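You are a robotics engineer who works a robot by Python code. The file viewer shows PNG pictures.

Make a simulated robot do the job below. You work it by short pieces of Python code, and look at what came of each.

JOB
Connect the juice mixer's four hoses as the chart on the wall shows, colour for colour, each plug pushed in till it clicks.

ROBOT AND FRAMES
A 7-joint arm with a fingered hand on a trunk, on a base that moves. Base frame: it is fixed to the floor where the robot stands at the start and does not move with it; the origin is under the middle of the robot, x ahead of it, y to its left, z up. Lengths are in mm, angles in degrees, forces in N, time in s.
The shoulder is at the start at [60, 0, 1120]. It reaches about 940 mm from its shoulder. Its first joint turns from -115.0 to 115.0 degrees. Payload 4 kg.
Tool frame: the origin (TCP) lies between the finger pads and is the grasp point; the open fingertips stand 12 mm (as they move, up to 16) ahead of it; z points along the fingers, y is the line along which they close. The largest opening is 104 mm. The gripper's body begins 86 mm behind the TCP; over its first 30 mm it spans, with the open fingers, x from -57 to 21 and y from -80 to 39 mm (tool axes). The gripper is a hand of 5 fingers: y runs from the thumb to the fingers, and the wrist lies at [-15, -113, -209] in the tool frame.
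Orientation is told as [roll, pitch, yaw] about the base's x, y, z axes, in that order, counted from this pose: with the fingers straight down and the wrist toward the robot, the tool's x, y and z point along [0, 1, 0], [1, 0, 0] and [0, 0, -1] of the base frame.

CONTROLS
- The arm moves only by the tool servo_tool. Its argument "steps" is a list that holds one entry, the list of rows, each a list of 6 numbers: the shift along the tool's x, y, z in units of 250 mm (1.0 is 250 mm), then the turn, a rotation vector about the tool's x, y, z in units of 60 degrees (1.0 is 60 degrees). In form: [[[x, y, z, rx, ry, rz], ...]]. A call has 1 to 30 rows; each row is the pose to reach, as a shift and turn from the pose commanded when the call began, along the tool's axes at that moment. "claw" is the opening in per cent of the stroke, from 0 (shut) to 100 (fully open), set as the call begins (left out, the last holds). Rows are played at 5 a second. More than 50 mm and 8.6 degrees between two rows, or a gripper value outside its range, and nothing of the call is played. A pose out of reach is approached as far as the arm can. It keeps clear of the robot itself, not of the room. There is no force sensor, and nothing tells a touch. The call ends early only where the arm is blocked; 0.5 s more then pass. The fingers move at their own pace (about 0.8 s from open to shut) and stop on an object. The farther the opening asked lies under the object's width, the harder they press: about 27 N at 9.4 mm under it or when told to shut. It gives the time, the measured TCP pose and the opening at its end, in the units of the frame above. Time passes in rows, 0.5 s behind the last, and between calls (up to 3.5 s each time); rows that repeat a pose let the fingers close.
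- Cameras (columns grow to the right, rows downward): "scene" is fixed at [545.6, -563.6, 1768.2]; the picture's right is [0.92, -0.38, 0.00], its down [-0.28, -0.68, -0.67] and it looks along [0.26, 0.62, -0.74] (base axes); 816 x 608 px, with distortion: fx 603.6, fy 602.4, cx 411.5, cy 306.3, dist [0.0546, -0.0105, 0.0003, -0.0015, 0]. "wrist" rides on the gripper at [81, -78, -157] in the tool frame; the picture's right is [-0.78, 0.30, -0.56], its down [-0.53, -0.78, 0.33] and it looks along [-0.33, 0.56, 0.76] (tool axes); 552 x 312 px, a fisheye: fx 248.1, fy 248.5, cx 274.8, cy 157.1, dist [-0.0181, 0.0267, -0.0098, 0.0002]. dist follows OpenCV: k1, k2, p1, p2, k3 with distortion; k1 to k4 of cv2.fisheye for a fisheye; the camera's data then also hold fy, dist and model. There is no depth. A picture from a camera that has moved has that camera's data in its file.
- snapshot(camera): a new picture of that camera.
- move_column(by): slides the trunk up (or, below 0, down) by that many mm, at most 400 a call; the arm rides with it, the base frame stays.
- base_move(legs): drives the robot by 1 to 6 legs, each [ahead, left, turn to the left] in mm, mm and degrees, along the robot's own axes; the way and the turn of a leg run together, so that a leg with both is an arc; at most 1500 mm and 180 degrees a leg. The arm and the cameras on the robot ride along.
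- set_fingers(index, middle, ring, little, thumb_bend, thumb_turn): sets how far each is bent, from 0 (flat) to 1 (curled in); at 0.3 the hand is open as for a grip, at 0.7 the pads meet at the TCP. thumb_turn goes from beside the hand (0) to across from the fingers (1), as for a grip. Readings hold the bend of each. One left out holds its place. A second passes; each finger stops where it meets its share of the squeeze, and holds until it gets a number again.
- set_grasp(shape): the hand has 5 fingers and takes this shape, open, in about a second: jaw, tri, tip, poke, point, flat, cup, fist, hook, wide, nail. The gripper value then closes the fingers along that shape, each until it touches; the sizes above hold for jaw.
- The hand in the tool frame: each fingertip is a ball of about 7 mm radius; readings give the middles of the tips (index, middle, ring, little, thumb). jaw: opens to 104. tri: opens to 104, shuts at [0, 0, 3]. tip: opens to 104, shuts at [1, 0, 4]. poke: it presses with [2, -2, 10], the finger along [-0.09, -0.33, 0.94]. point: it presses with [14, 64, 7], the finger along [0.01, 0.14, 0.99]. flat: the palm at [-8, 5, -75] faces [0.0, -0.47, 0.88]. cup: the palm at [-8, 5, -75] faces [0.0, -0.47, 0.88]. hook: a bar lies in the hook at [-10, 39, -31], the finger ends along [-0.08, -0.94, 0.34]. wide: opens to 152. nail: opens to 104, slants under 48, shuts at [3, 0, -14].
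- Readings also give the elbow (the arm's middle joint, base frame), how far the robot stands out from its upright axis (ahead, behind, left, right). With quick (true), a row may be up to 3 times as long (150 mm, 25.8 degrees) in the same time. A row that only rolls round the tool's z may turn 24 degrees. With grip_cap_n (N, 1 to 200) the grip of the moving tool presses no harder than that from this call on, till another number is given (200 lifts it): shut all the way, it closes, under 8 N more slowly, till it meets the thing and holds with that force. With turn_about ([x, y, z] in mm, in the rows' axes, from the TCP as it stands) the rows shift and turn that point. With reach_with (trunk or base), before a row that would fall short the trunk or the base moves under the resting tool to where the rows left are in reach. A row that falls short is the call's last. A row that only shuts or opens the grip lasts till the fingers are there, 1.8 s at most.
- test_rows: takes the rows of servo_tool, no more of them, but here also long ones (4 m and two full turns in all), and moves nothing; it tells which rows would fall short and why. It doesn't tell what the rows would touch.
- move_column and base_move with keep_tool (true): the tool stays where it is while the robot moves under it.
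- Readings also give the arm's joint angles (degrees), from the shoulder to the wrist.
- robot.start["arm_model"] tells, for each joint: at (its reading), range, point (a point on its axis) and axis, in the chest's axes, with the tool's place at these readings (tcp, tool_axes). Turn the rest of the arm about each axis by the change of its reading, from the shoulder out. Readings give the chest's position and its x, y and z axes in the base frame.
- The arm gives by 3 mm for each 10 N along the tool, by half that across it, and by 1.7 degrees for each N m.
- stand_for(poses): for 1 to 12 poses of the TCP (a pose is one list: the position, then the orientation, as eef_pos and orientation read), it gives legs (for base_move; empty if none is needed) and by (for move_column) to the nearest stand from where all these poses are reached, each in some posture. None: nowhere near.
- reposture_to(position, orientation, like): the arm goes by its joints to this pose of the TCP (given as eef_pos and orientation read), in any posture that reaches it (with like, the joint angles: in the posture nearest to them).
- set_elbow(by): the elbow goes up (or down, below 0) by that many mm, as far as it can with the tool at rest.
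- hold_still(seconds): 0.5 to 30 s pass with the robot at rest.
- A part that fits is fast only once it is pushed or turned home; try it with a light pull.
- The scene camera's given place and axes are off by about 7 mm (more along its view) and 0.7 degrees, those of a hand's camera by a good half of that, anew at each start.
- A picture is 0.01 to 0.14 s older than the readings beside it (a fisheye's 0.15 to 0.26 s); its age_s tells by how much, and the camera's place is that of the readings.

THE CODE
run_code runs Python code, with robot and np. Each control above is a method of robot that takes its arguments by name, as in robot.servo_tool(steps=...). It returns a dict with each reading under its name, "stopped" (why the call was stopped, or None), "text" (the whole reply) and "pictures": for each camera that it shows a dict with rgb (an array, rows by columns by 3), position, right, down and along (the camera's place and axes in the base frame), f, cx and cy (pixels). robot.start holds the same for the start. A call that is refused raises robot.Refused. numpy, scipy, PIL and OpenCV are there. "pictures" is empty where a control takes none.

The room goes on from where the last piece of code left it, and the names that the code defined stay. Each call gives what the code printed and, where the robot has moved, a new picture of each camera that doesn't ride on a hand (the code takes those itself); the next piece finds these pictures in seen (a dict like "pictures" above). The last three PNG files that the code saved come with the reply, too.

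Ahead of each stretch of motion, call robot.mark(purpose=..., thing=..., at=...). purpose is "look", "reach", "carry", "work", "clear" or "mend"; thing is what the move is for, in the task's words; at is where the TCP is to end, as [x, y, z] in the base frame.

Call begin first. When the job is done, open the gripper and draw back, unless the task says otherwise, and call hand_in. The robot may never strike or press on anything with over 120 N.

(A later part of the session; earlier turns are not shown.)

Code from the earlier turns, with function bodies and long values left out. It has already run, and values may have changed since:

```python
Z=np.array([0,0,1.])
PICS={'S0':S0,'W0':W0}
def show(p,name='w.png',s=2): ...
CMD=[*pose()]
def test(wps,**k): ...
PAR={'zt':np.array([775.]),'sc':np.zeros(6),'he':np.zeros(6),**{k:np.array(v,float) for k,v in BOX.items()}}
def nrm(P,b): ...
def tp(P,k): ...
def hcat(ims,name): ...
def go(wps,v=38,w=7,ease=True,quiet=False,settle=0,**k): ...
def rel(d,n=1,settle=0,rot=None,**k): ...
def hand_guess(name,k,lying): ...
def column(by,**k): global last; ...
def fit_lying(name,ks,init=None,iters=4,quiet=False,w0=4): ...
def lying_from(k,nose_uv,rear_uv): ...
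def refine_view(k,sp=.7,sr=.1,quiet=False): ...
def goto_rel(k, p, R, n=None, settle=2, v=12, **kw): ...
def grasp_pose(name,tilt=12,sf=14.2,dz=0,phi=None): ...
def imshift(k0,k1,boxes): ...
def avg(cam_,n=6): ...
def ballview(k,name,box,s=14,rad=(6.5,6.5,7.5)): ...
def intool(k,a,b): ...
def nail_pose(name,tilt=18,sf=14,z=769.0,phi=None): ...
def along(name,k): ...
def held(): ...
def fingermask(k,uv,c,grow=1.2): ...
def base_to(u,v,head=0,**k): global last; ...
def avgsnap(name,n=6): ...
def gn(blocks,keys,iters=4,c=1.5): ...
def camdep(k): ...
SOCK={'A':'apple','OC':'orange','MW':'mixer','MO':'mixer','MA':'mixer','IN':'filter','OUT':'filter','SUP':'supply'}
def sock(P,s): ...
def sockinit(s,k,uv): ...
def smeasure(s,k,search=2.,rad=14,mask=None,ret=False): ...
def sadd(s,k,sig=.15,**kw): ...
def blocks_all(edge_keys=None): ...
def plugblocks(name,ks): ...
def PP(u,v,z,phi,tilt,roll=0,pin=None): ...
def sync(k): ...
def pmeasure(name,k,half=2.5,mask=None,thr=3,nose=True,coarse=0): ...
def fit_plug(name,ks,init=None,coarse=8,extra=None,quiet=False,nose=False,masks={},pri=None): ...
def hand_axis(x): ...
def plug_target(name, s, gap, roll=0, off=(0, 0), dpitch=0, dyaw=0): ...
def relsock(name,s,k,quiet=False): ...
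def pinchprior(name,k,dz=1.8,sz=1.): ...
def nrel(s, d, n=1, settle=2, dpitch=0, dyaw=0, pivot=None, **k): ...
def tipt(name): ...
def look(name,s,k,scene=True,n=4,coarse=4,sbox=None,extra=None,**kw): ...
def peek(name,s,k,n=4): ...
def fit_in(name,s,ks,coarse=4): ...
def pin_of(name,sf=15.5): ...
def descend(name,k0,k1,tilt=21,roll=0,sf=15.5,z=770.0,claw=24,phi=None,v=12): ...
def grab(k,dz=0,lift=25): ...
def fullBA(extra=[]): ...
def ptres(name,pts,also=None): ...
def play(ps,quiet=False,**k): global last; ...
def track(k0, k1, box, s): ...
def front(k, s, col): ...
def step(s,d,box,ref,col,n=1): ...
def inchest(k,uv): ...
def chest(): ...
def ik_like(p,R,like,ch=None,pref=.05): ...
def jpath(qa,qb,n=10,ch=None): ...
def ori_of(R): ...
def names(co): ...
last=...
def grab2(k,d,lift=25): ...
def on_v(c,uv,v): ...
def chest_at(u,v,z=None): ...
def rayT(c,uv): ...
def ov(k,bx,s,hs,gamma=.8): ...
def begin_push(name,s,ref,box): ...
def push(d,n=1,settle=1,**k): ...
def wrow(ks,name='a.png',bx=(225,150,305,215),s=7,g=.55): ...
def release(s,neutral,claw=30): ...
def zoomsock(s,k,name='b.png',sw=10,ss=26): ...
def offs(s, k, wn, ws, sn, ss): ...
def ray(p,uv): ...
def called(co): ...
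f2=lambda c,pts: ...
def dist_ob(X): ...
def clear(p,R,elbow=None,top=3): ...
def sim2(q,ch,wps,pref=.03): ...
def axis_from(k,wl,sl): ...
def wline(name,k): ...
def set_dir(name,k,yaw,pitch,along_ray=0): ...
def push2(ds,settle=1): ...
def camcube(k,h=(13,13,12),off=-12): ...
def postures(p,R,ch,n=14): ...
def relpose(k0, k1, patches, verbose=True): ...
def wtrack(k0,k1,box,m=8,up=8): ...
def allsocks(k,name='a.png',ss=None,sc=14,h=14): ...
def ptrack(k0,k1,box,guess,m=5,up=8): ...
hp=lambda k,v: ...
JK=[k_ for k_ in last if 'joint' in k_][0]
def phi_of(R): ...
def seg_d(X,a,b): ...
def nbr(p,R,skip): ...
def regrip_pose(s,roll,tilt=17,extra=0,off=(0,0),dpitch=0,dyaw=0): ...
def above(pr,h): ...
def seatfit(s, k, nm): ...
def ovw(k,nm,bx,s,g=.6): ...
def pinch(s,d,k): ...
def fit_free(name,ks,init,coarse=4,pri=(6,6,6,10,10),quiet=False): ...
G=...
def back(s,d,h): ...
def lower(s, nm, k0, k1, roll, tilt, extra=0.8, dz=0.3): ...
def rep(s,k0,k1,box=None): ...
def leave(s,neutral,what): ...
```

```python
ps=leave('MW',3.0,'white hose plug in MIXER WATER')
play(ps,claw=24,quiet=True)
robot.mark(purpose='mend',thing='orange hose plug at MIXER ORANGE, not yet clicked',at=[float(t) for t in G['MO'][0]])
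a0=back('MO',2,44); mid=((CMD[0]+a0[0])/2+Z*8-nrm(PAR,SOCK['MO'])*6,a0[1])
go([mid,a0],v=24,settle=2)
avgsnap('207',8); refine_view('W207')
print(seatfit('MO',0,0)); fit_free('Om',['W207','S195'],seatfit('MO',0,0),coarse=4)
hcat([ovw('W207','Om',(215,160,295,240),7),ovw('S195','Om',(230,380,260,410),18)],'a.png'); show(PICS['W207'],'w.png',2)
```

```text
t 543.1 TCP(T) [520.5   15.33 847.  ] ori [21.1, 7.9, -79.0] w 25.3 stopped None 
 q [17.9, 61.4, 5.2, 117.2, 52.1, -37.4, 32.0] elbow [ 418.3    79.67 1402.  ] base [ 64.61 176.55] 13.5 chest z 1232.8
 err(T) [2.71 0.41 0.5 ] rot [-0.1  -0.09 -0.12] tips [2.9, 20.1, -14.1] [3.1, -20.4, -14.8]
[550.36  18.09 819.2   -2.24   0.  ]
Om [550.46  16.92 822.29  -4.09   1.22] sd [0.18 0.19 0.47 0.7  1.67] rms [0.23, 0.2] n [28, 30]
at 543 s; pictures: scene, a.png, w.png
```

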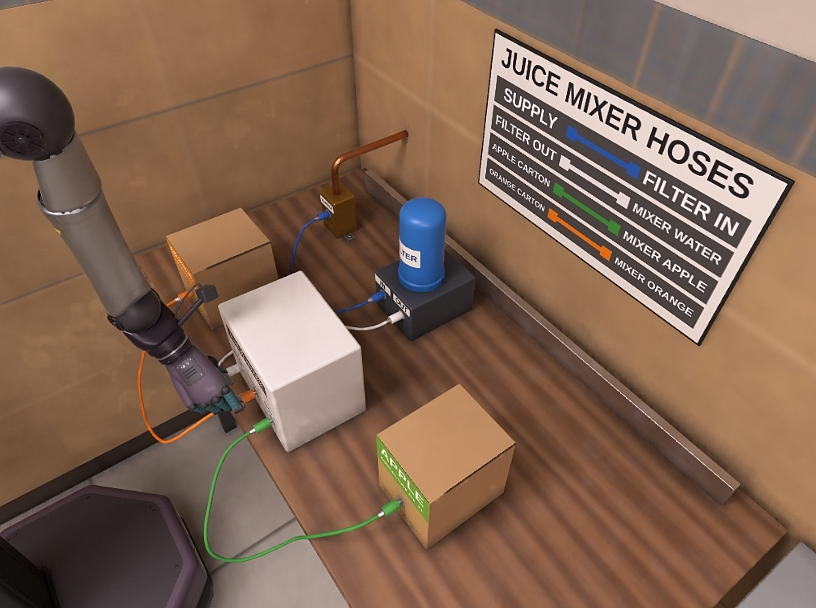

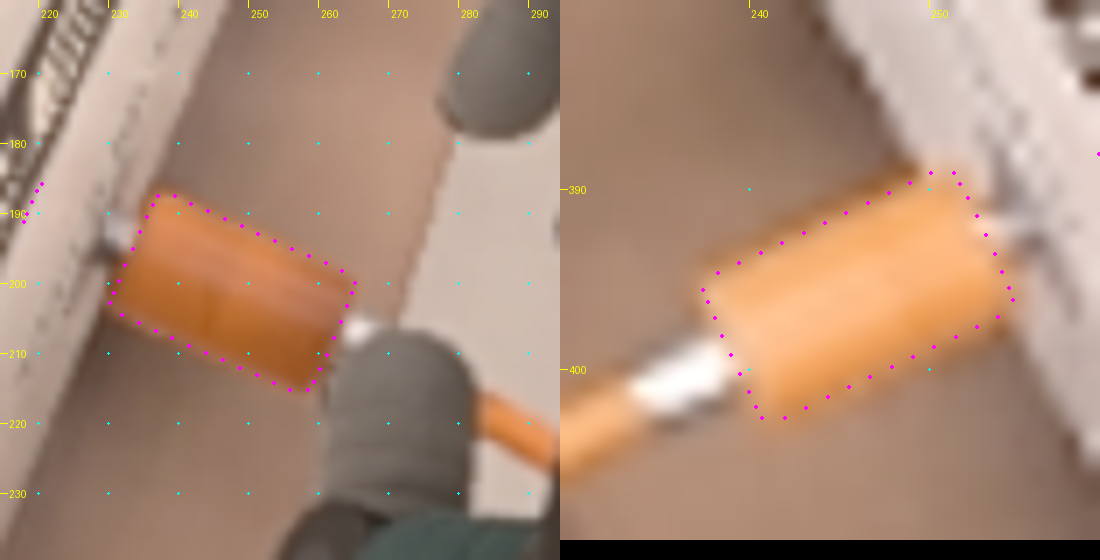

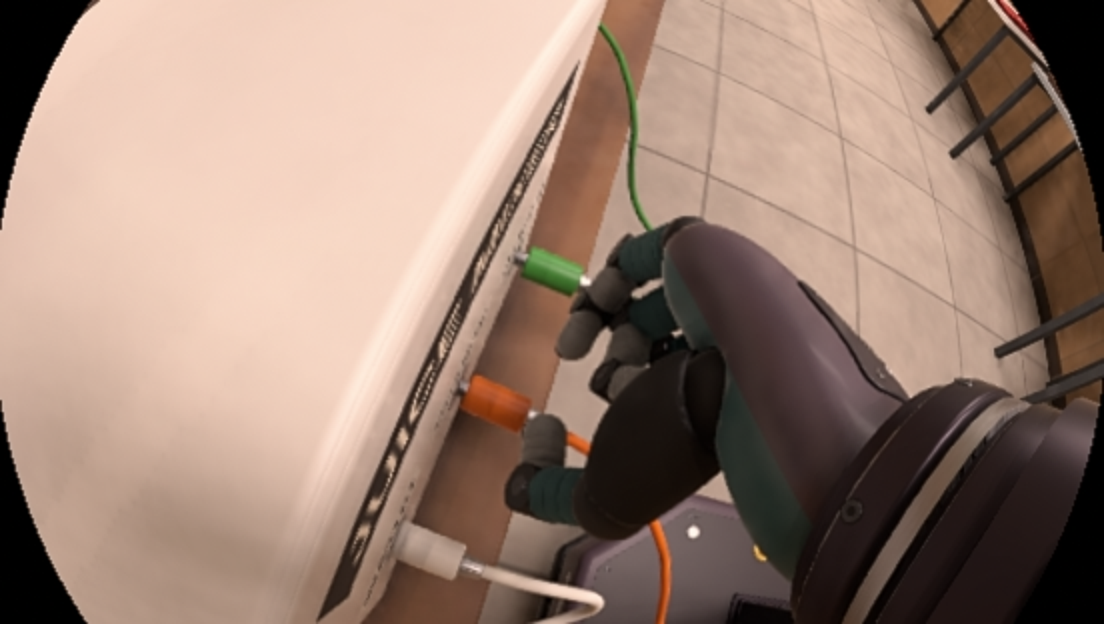

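```python
lower('MO','Om','W207','208',8,21,extra=1.0,dz=1.5)
print(nbr(*tp(PAR,'W208'),'MO')); show(PICS['W208'],'w.png',2)
```

```text
t 544.6 TCP(T) [535.3   19.22 806.9 ] ori [21.1, 7.9, -79.0] w 25.3 stopped None 
 q [17.6, 69.0, 6.0, 110.7, 51.9, -38.9, 32.2] elbow [ 436.97   76.47 1357.8 ] base [ 64.61 176.55] 13.5 chest z 1233.0
 err(T) [-1.59 -0.05 -0.43] rot [-0.1  -0.09 -0.12] tips [2.9, 20.1, -14.1] [3.1, -20.4, -14.8]
tips rel. plug front (along, left, up): index,thumb [[-17.0, -20.3, -3.8], [-18.2, 19.7, 2.5]] z [818.2 824.4]
nose tip rel. socket: depth 8.6 left -0.4 up 1.1 | yaw -0.2 pitch 0.1
gap 4.9 plug line left -0.6
[(7, 'idxPIP', 'MA'), (7, 'thIP', 'MW')]
at 545 s; pictures: scene, a.png, w.png
```

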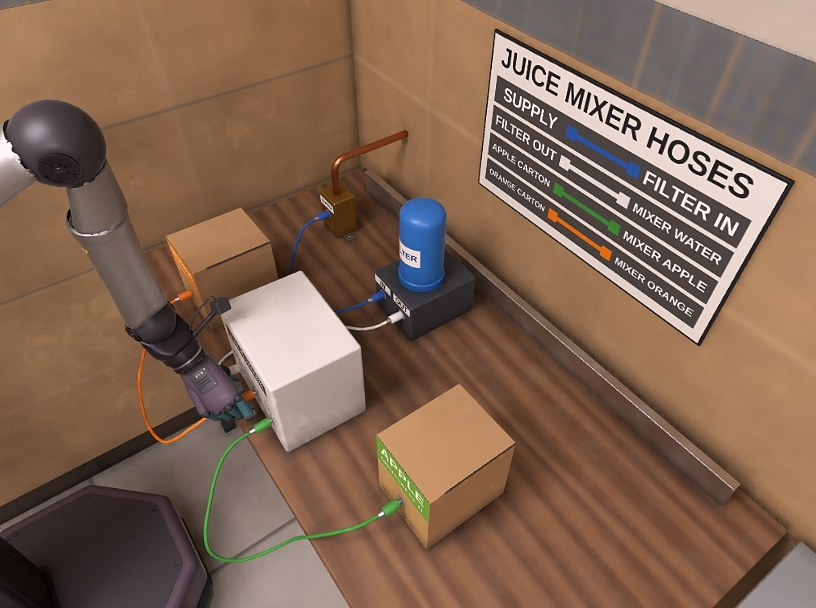

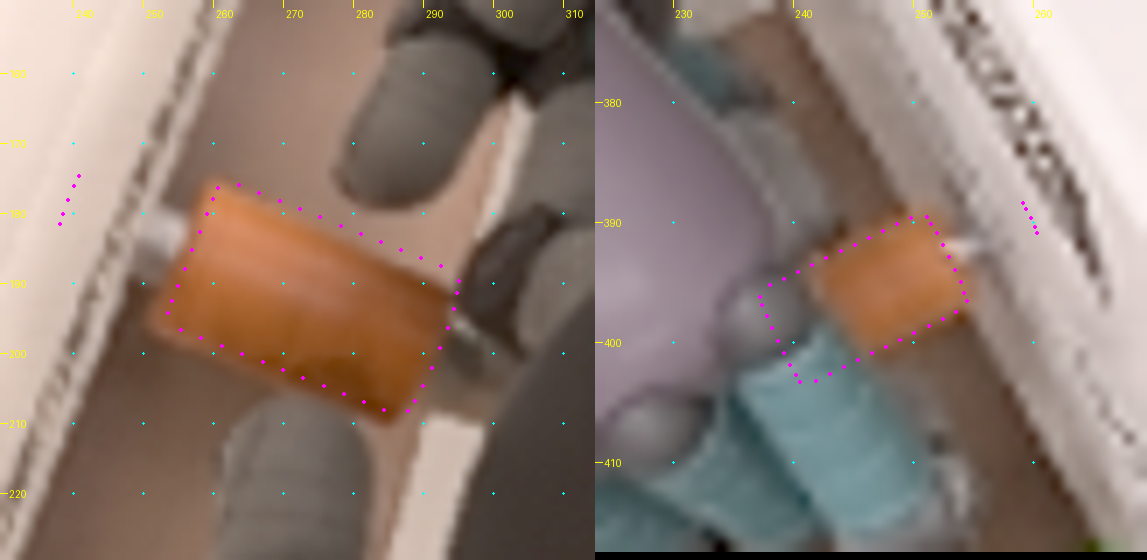

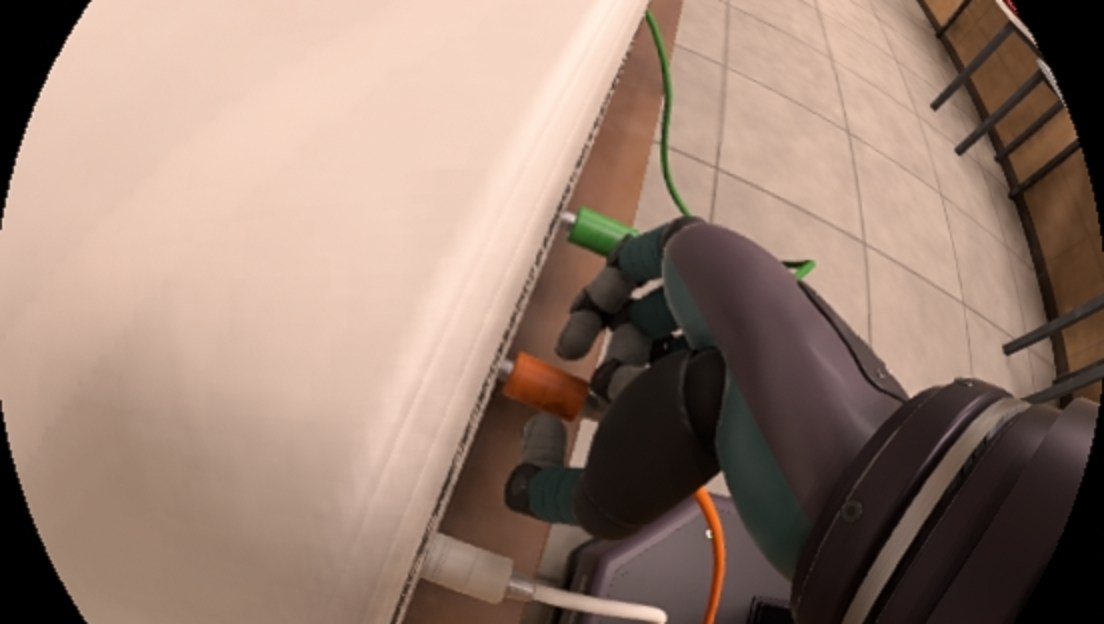

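```python
pinch('MO',(1.4,0.7,-0.4),'209')
robot.mark(purpose='work',thing='orange hose plug home in MIXER ORANGE',at=[float(t) for t in CMD[0]+nrm(PAR,SOCK['MO'])*6])
assert held()
begin_push('hR','MO','209',(202,372,242,412))
push2([(3,0,0),(6,0.3,0),(9,0.6,0),(11.5,0.9,0),(14,1.1,0)],settle=2)
rep('MO','209','210',(275,425,305,455)); print(front('S209','MO','O'),front('S210','MO','O'))
```

```text
width 13.6 9.5 tips [2.5, 11.0, -13.6] [3.4, -13.9, -16.0]
nose tip rel. socket: depth 10.2 left -1.0 up -0.7 | yaw -0.2 pitch 0.2
210 cmd 14.0 | scene 6.6 (side -0.2) | wrist 5.3 (l 0.7 u 0.5) | reading 5.3 (l 1.0 u 0.3) tips [2.5, 11.0, -13.6] [1.2, -12.7, -16.2] w 9.6 None
plug rear px [ 1.5 -0.5]
box moved [0. 0.]
[3.46 3.31] [-0.79 -1.08]
at 548 s; pictures: scene, a.png, b.png
```

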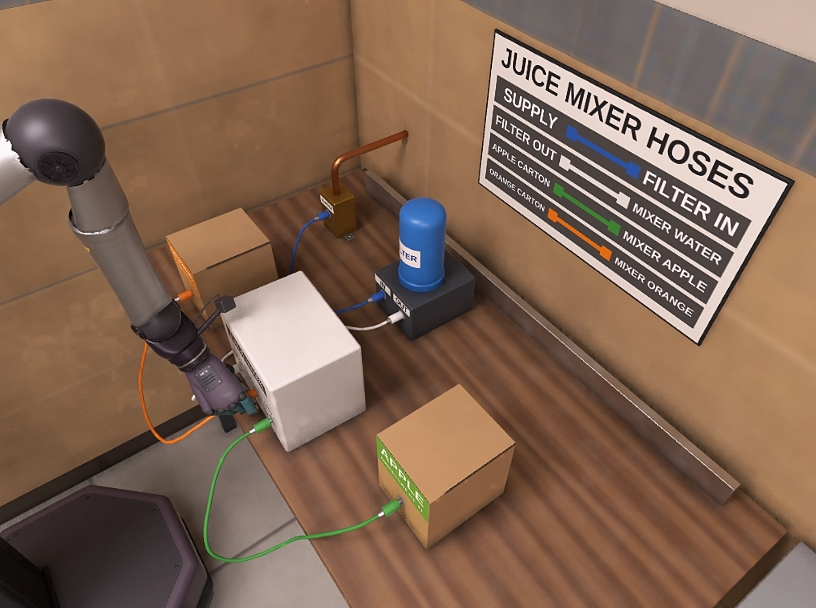

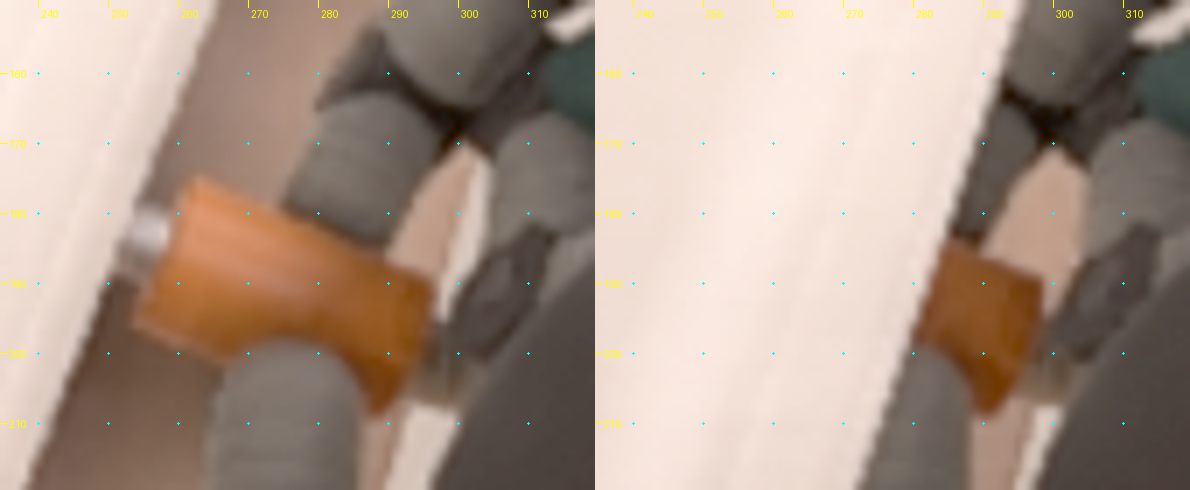

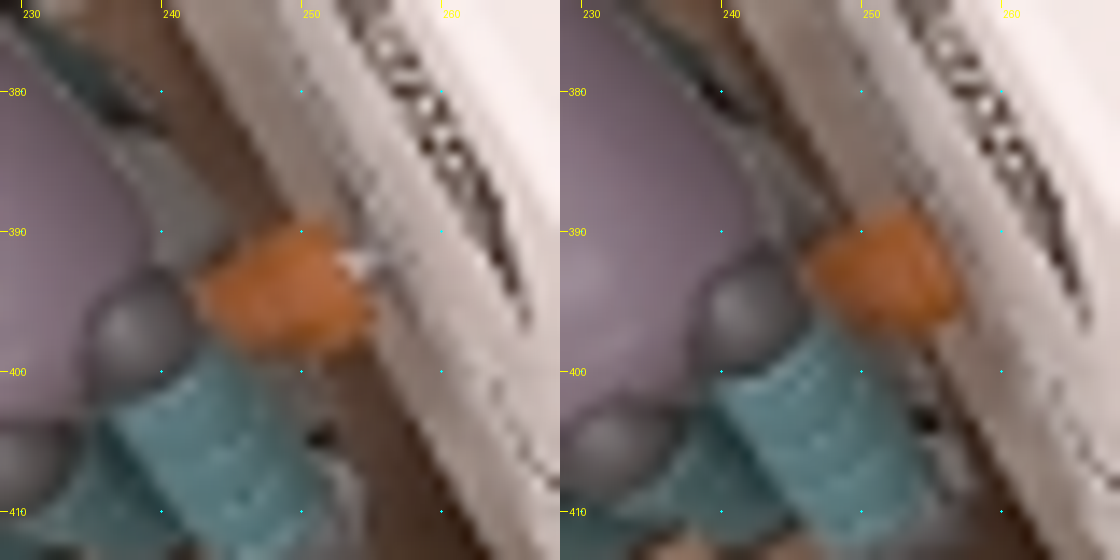

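```python
push2([(-4.5,-0.3,0),(-9.5,-0.8,0),(-12.2,-1.1,0)],settle=1)
rep('MO','210','211'); print(front('S211','MO','O'))
```

```text
211 cmd 1.8 | scene 4.3 (side -0.4) | wrist 4.2 (l 1.4 u 0.7) | reading 4.6 (l 1.5 u 0.6) tips [2.5, 11.0, -13.6] [3.2, -14.3, -16.4] w 9.1 None
plug rear px [-1.25  0.  ]
[-0.74 -1.1 ]
at 549 s; pictures: scene, a.png, b.png
```

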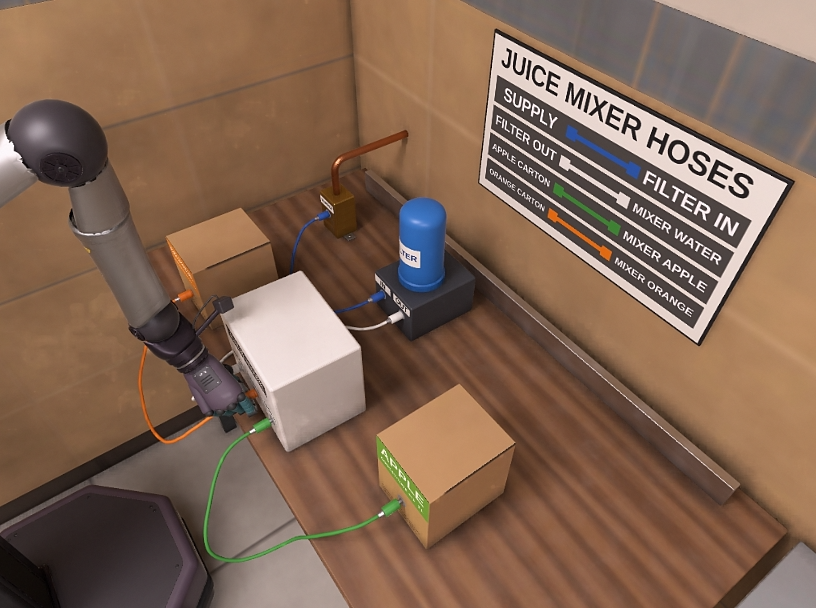

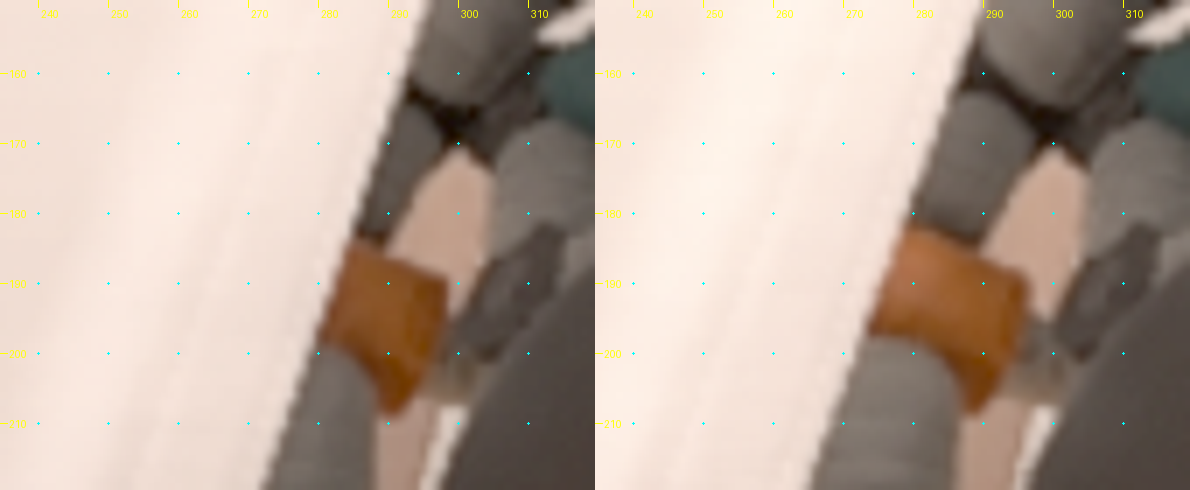

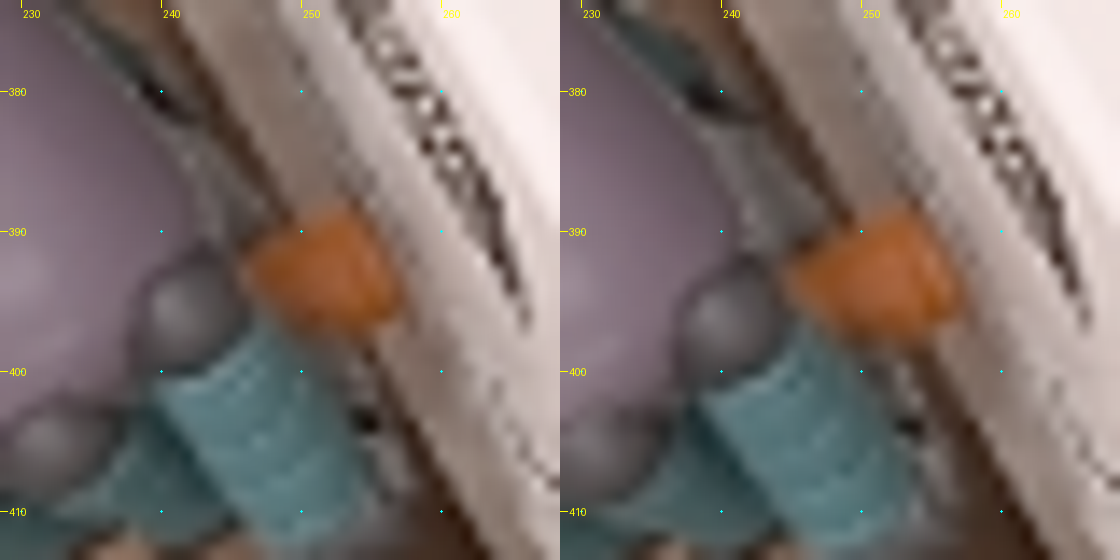

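```python
ps=leave('MO',2.6,'orange hose plug in MIXER ORANGE')
play(ps,claw=24,quiet=True)
robot.mark(purpose='mend',thing='green hose plug at MIXER APPLE, not yet clicked',at=[float(t) for t in G['MA'][0]])
a0=back('MA',2,44); mid=((CMD[0]+a0[0])/2+Z*8-nrm(PAR,SOCK['MA'])*6,a0[1])
go([mid,a0],v=24,settle=2)
avgsnap('212',8); refine_view('W212')
print(seatfit('MA',0,0)); fit_free('Gm',['W212','S195'],seatfit('MA',0,0),coarse=4)
hcat([ovw('W212','Gm',(215,160,295,240),7),ovw('S195','Gm',(246,408,276,438),18)],'a.png'); show(PICS['W212'],'w.png',2)
```

```text
t 553.2 TCP(T) [511.55 -60.96 844.1 ] ori [20.8, 12.1, -78.9] w 25.4 stopped None 
 q [31.3, 61.1, 3.2, 113.3, 38.7, -28.0, 31.1] elbow [ 385.82   15.12 1405.5 ] base [ 64.61 176.55] 13.5 chest z 1233.7
 err(T) [-2.82 -1.94 -2.15] rot [0.11 0.19 0.03] tips [2.0, 19.8, -14.1] [2.0, -20.2, -14.7]
W212 d [ 0.01 -0.05  0.05  0.   -0.   -0.  ] 11 0.06
[547.   -53.96 819.32  -2.24   0.  ]
Gm [546.55 -54.78 820.29  -1.23   1.55] sd [0.17 0.17 0.51 0.64 1.79] rms [0.25, 0.09] n [30, 30]
at 553 s; pictures: scene, a.png, w.png
```

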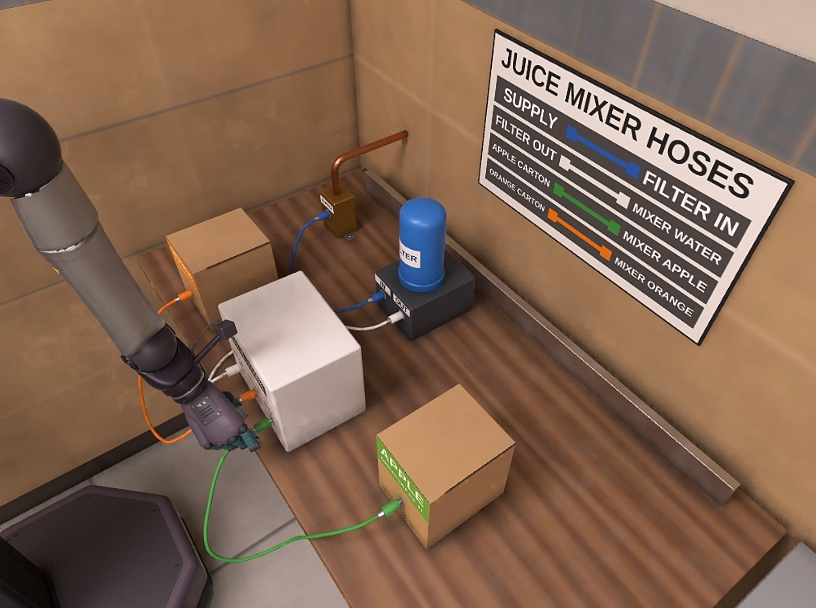

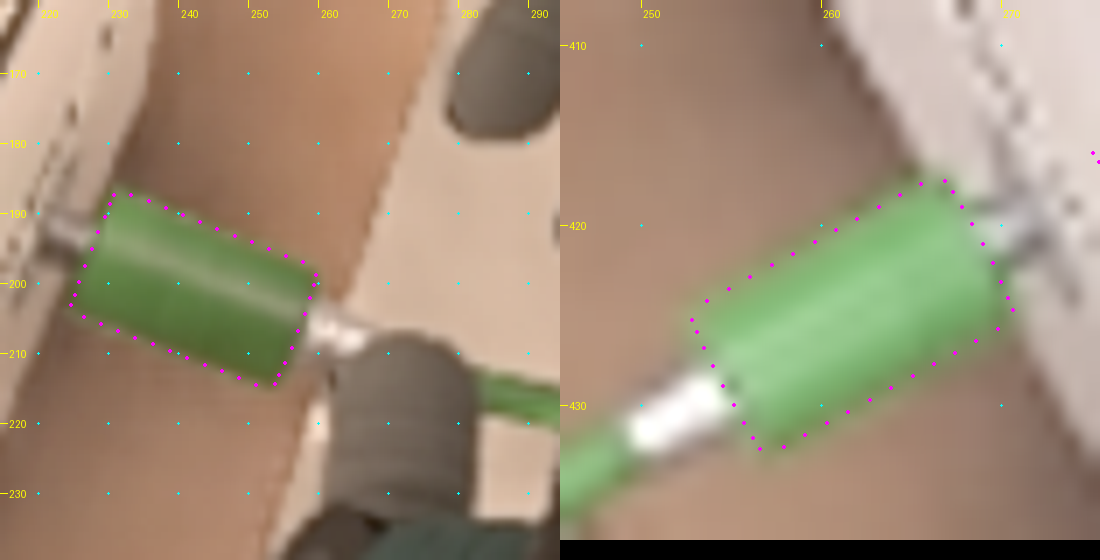

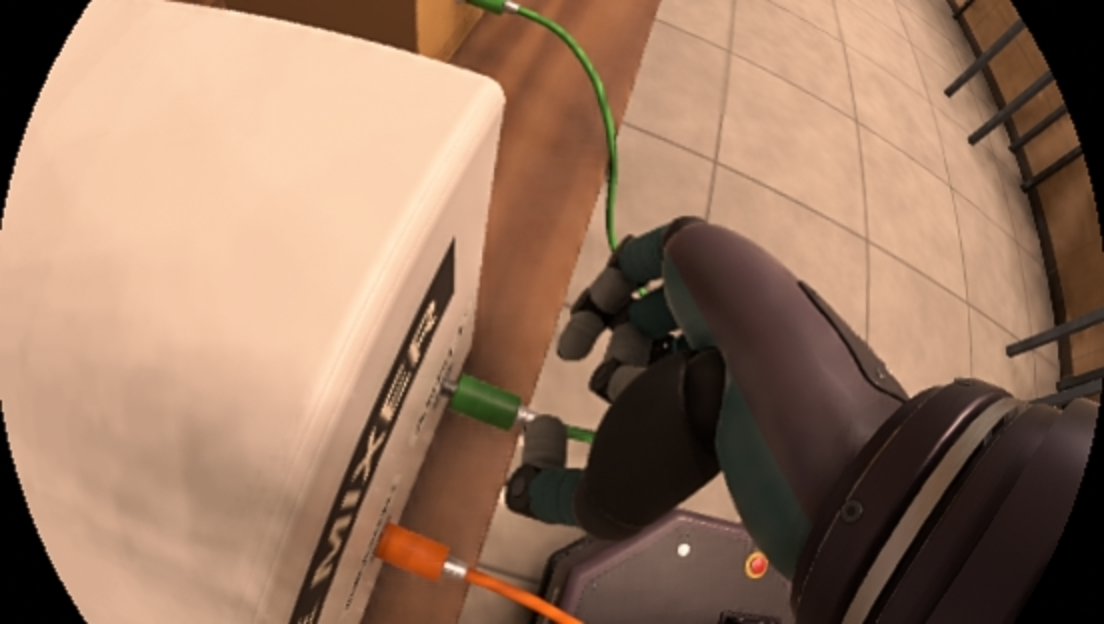

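```python
lower('MA','Gm','W212','213',12,21,extra=0.5,dz=0.5)
print(nbr(*tp(PAR,'W213'),'MA'))
```

```text
t 554.9 TCP(T) [532.66 -52.1  806.6 ] ori [21.2, 11.8, -78.8] w 25.4 stopped None 
 q [29.0, 67.9, 3.7, 107.5, 40.3, -29.8, 31.8] elbow [ 409.6    17.91 1363.6 ] base [ 64.61 176.55] 13.5 chest z 1233.7
 err(T) [0.18 0.22 0.03] rot [-0.21 -0.19  0.05] tips [2.0, 19.8, -14.1] [2.0, -20.2, -14.7]
tips rel. plug front (along, left, up): index,thumb [[-17.9, -19.5, -3.0], [-17.2, 19.5, 5.7]] z [816.8 825.5]
nose tip rel. socket: depth 8.3 left -0.6 up 1.3 | yaw 0.0 pitch 0.2
gap 6.0 plug line left -1.1
[(11, 'thIP', 'MO'), (37, 'thMP', 'MO')]
at 555 s; pictures: scene, a.png
```

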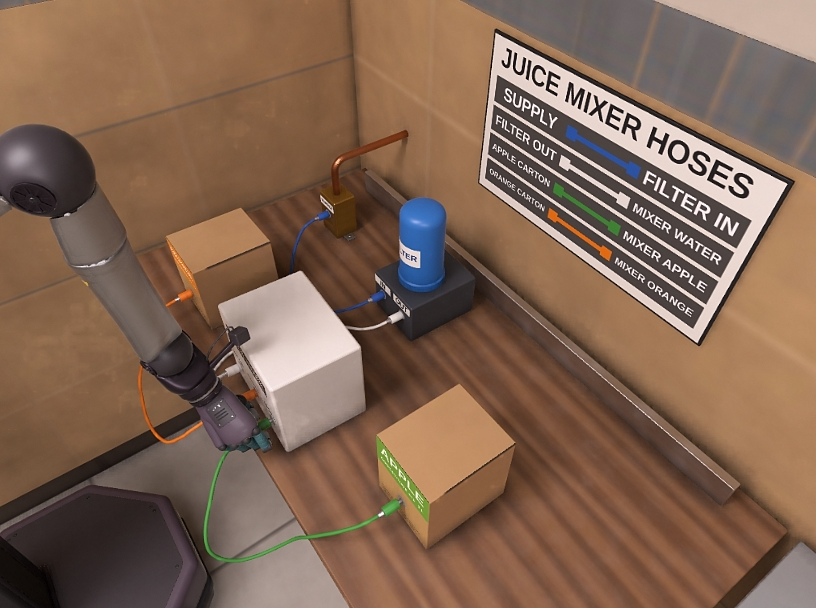

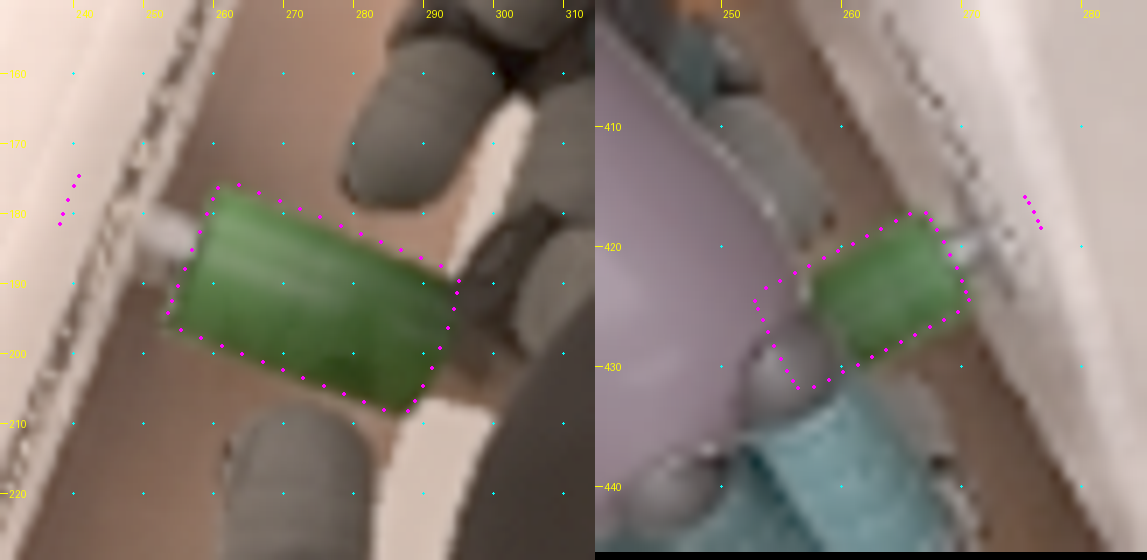

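```python
pinch('MA',(0.8,0.2,-1.0),'214')
robot.mark(purpose='work',thing='green hose plug home in MIXER APPLE',at=[float(t) for t in CMD[0]+nrm(PAR,SOCK['MA'])*6])
assert held()
begin_push('hR','MA','214',(214,402,254,442))
push2([(3,0,0),(6,0.3,0),(9,0.6,0),(11.5,0.9,0),(14,1.2,0)],settle=2)
rep('MA','214','215',(345,395,375,420)); print(front('S214','MA','G'),front('S215','MA','G'))
```

```text
width 10.9 9.7 tips [4.9, 11.5, -12.8] [1.2, -13.7, -16.8]
nose tip rel. socket: depth 10.1 left 0.7 up 1.9 | yaw 0.0 pitch 0.2
215 cmd 14.0 | scene 4.4 (side -0.8) | wrist 5.4 (l 0.2 u -1.5) | reading 5.7 (l 0.1 u -1.8) tips [4.6, 12.4, -13.3] [1.2, -13.7, -16.8] w 10.4 None
plug rear px [2.62 0.12]
box moved [-0.1 -0.2]
[5.26 5.29] [3.8  3.46]
at 560 s; pictures: scene, a.png, b.png
```

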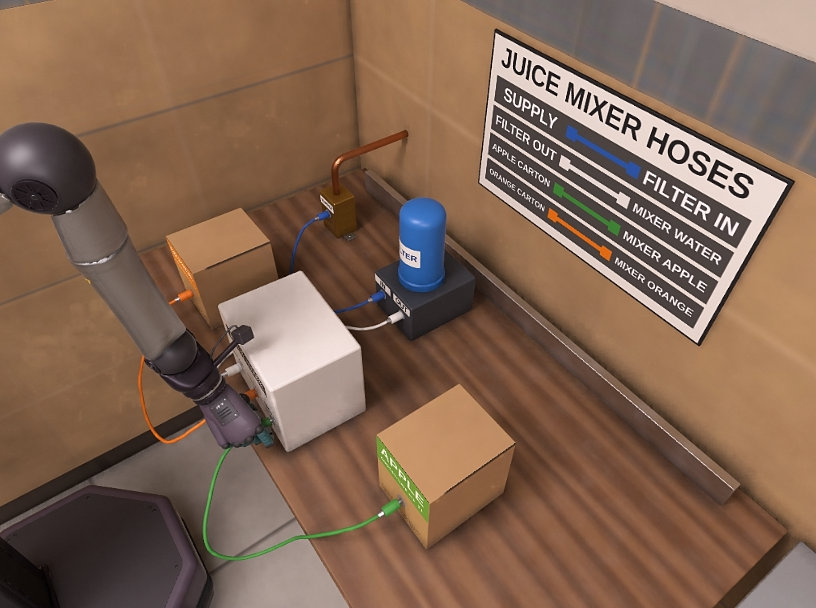

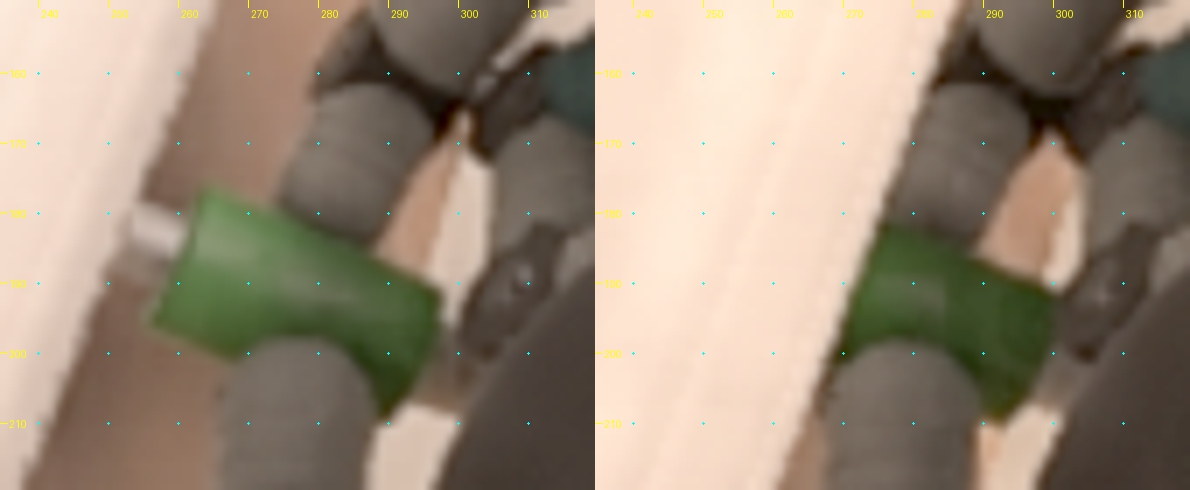

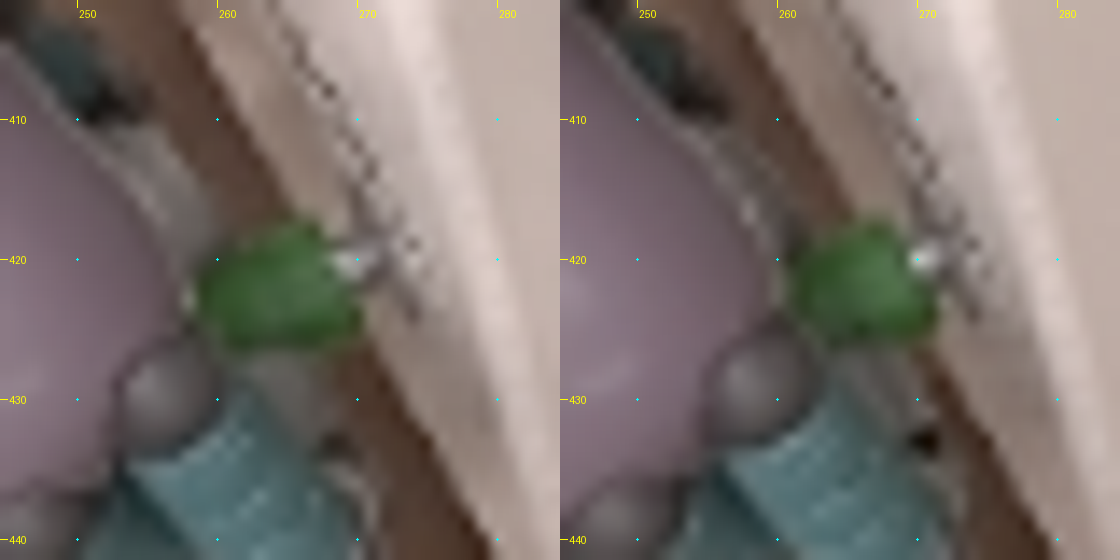

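```python
push2([(1.3,0.4,0.3),(2.6,0.8,0.5)],settle=2)
rep('MA','215','216',(345,395,375,420)); print(front('S216','MA','G'))
```

```text
216 cmd 16.6 | scene 9.5 (side -0.5) | wrist 8.3 (l -0.3 u -1.2) | reading 8.7 (l -0.1 u -1.5) tips [2.7, 12.0, -13.8] [1.2, -13.7, -16.8] w 10.3 None
plug rear px [1.75 1.5 ]
box moved [0. 0.]
[-0.67 -0.64]
at 561 s; pictures: scene, a.png, b.png
```

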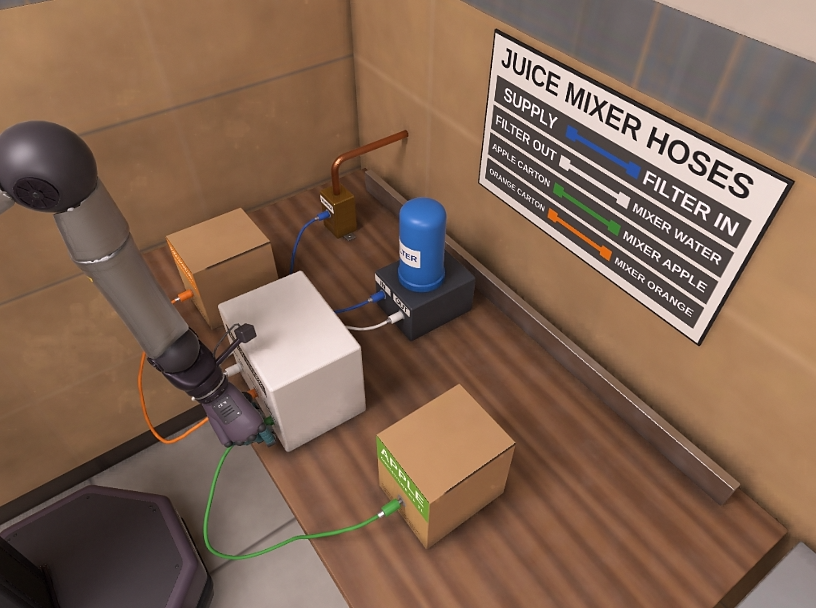

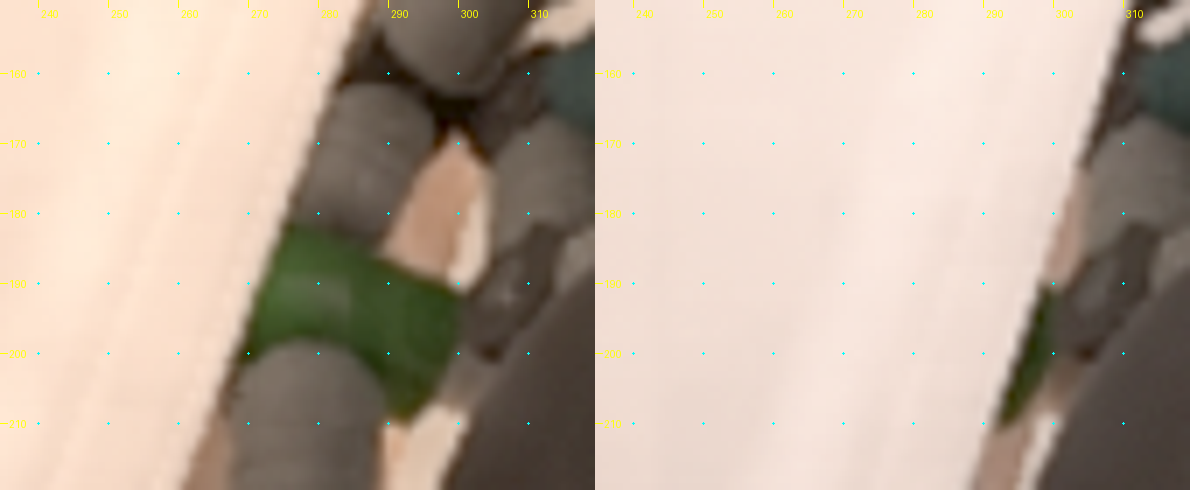

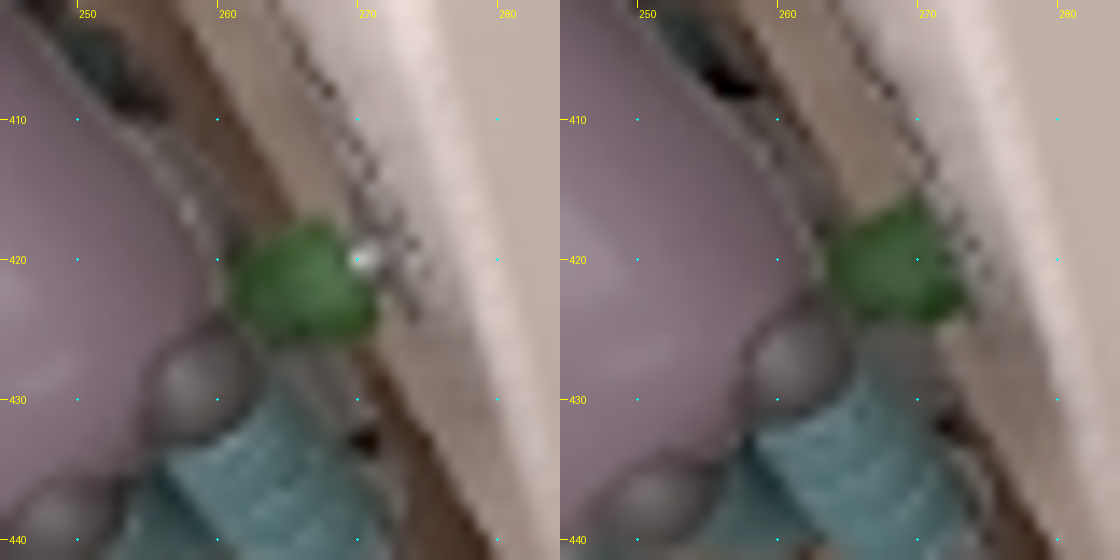

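```python
push2([(-4.5,-0.6,-0.2),(-10,-1.5,-0.4),(-12.8,-2,-0.5)],settle=1)
rep('MA','216','217'); print(front('S217','MA','G'))
G['A']=regrip_pose('A',10,21)
p,R=CMD; up=(p-R[:,2]*36,R)
wl=[PP(505,-110,885,-2,21,12),PP(520,-215,888,-1,21,11),PP(585,-300,880,0,21,10),back('A',2,44)]
q=np.array(last[JK]); sim2(q,chest(),[up]+wl+[G['A'],regrip_pose('A',10,21,extra=8)]); test([up]+wl+[G['A'],regrip_pose('A',10,21,extra=20)])
```

```text
217 cmd 3.8 | scene 6.8 (side -0.1) | wrist 6.0 (l 0.3 u -1.2) | reading 6.2 (l 0.3 u -1.9) tips [2.7, 12.0, -13.8] [2.7, -12.8, -15.5] w 10.0 None
plug rear px [ 8. -8.]
[-0.73 -0.55]
0 q [ 26.  62.  -1. 111.  38. -25.  36.] err 0.0 elbow [ 405.   39. 1396.] way (8, 'thumb', 'mixer') end [(21, 'thumb', 'mixer'), (26, 'thumb2', 'mixer')]
1 q [ 32.  57.  -4. 112.  29. -20.  38.] err 0.0 elbow [ 378.   23. 1423.] way (23, 'thumb', 'mixer') end [(37, 'thumb', 'mixer'), (43, 'thumb2', 'mixer')]
2 q [41. 61. -6. 97. 21. -9. 36.] err 0.0 elbow [ 359.  -22. 1404.] way (31, 'thumb', 'mixer') end [(62, 'thumb', 'mixer'), (62, 'thumb2', 'mixer')]
3 q [ 39.  71. -13.  72.  24.   6.  36.] err 0.0 elbow [ 386.  -31. 1345.] way (61, 'index', 'apple') end [(61, 'index', 'apple'), (61, 'thumb', 'apple')]
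4 q [ 38.  79. -17.  60.  26.  12.  38.] err 0.0 elbow [ 399.  -33. 1302.] way (32, 'index', 'apple') end [(32, 'index', 'apple'), (33, 'thumb', 'apple')]
5 q [ 36.  86. -20.  53.  27.  12.  42.] err 0.0 elbow [ 411.  -26. 1259.] way (15, 'index', 'apple') end [(15, 'index', 'apple'), (15, 'thumb', 'apple')]
6 q [ 35.  87. -21.  51.  26.  14.  44.] err 0.0 elbow [ 414.  -23. 1253.] way (7, 'index', 'apple') end [(7, 'index', 'apple'), (7, 'thumb', 'apple')]
13 rows: every row is in reach
fingertips at the last pose, as now bent (base frame): [[710.0, -167.0, 819.0], [683.0, -166.0, 858.0], [665.0, -169.0, 858.0], [651.0, -170.0, 860.0], [703.0, -144.0, 825.0]]
at 562 s; pictures: scene, a.png, b.png
```

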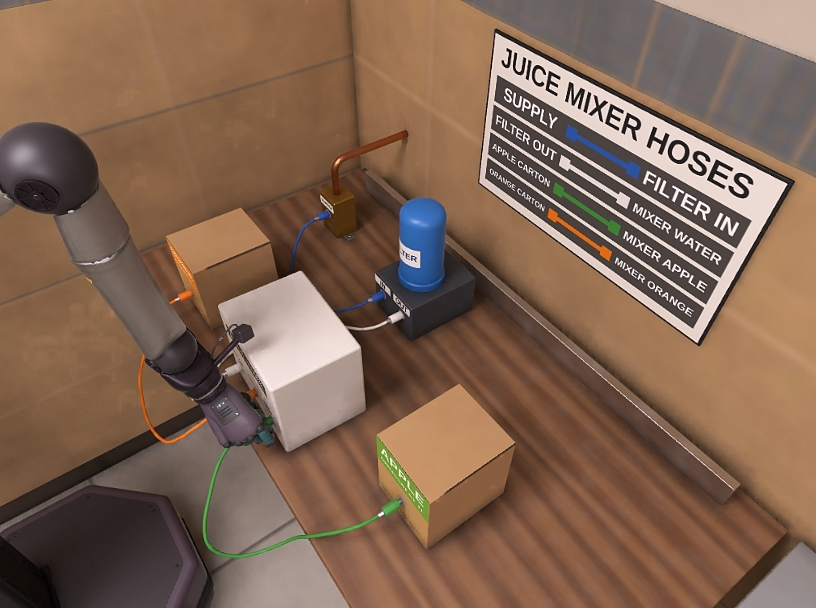

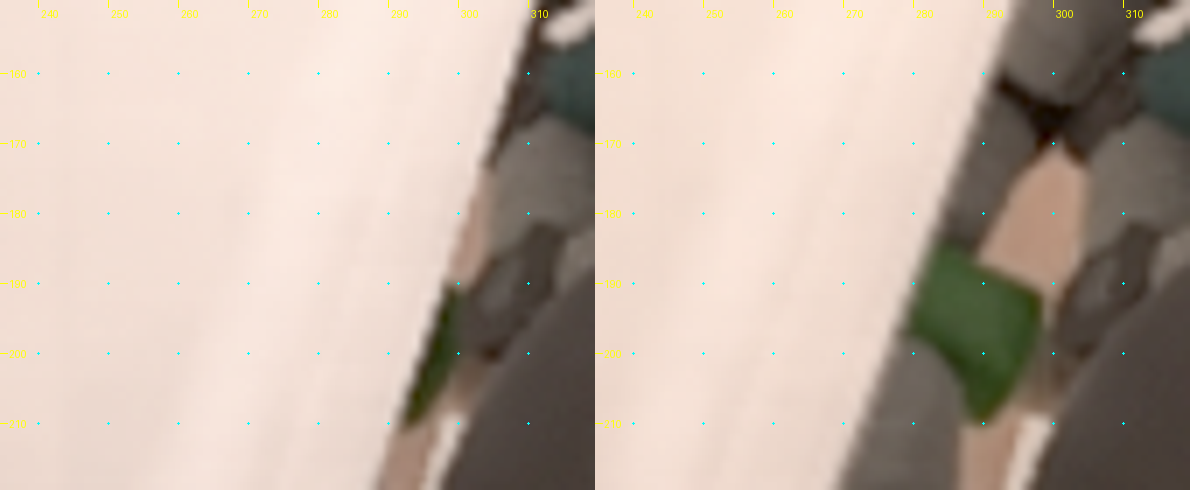

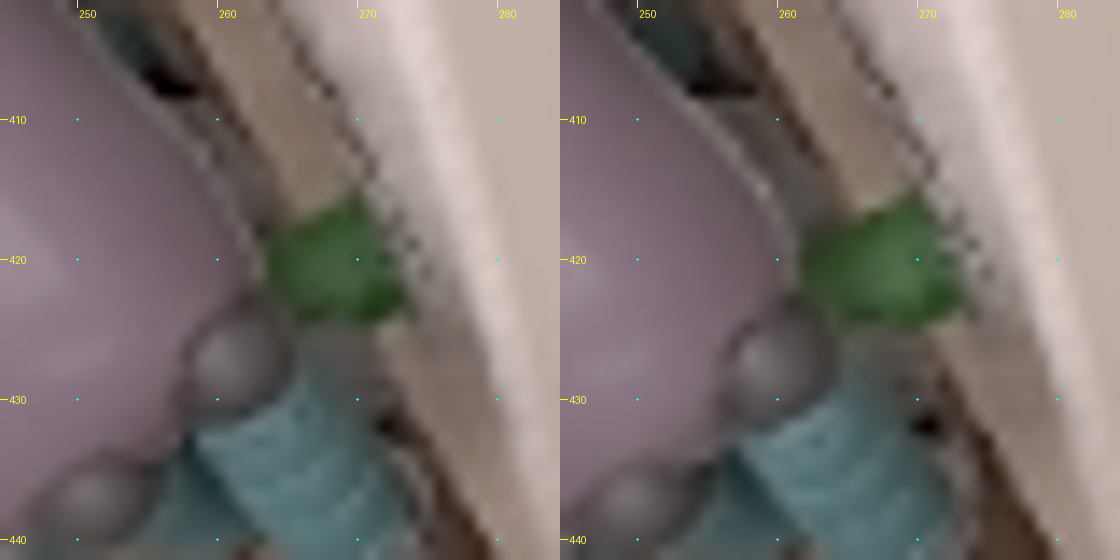

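```python
ps=leave('MA',2.8,'green hose plug in MIXER APPLE')
play(ps,claw=24,quiet=True)
robot.mark(purpose='mend',thing='green hose plug at APPLE CARTON, not yet clicked',at=[float(t) for t in G['A'][0]])
go(wl,settle=2)
avgsnap('218',8); refine_view('W218')
print(seatfit('A',0,0)); fit_free('Ga',['W218','S195'],seatfit('A',0,0),coarse=5)
hcat([ovw('W218','Ga',(215,160,295,240),7),ovw('S195','Ga',(375,490,408,523),17)],'a.png'); show(PICS['W218'],'w.png',2)
```

```text
t 567.5 TCP(T) [ 614.68 -320.18  848.5 ] ori [21.1, 10.1, -76.5] w 25.0 stopped None 
 q [36.0, 78.5, -19.9, 60.6, 35.1, 12.2, 31.7] elbow [ 403.34  -25.83 1304.2 ] base [ 64.61 176.55] 13.5 chest z 1232.7
 err(T) [-1.56  0.99  2.22] rot [ 0.1  -0.1  -0.09] tips [2.2, 20.4, -13.9] [2.6, -20.1, -15.1]
W218 d [ 0.03  0.18  0.17 -0.   -0.01 -0.01] 25 0.09
[ 648.63 -315.65  819.15    0.22    0.  ]
Ga [ 647.5  -315.4   820.08   -2.06    6.92] sd [0.16 0.17 0.51 0.65 1.75] rms [0.18, 0.14] n [30, 30]
at 568 s; pictures: scene, a.png, w.png
```

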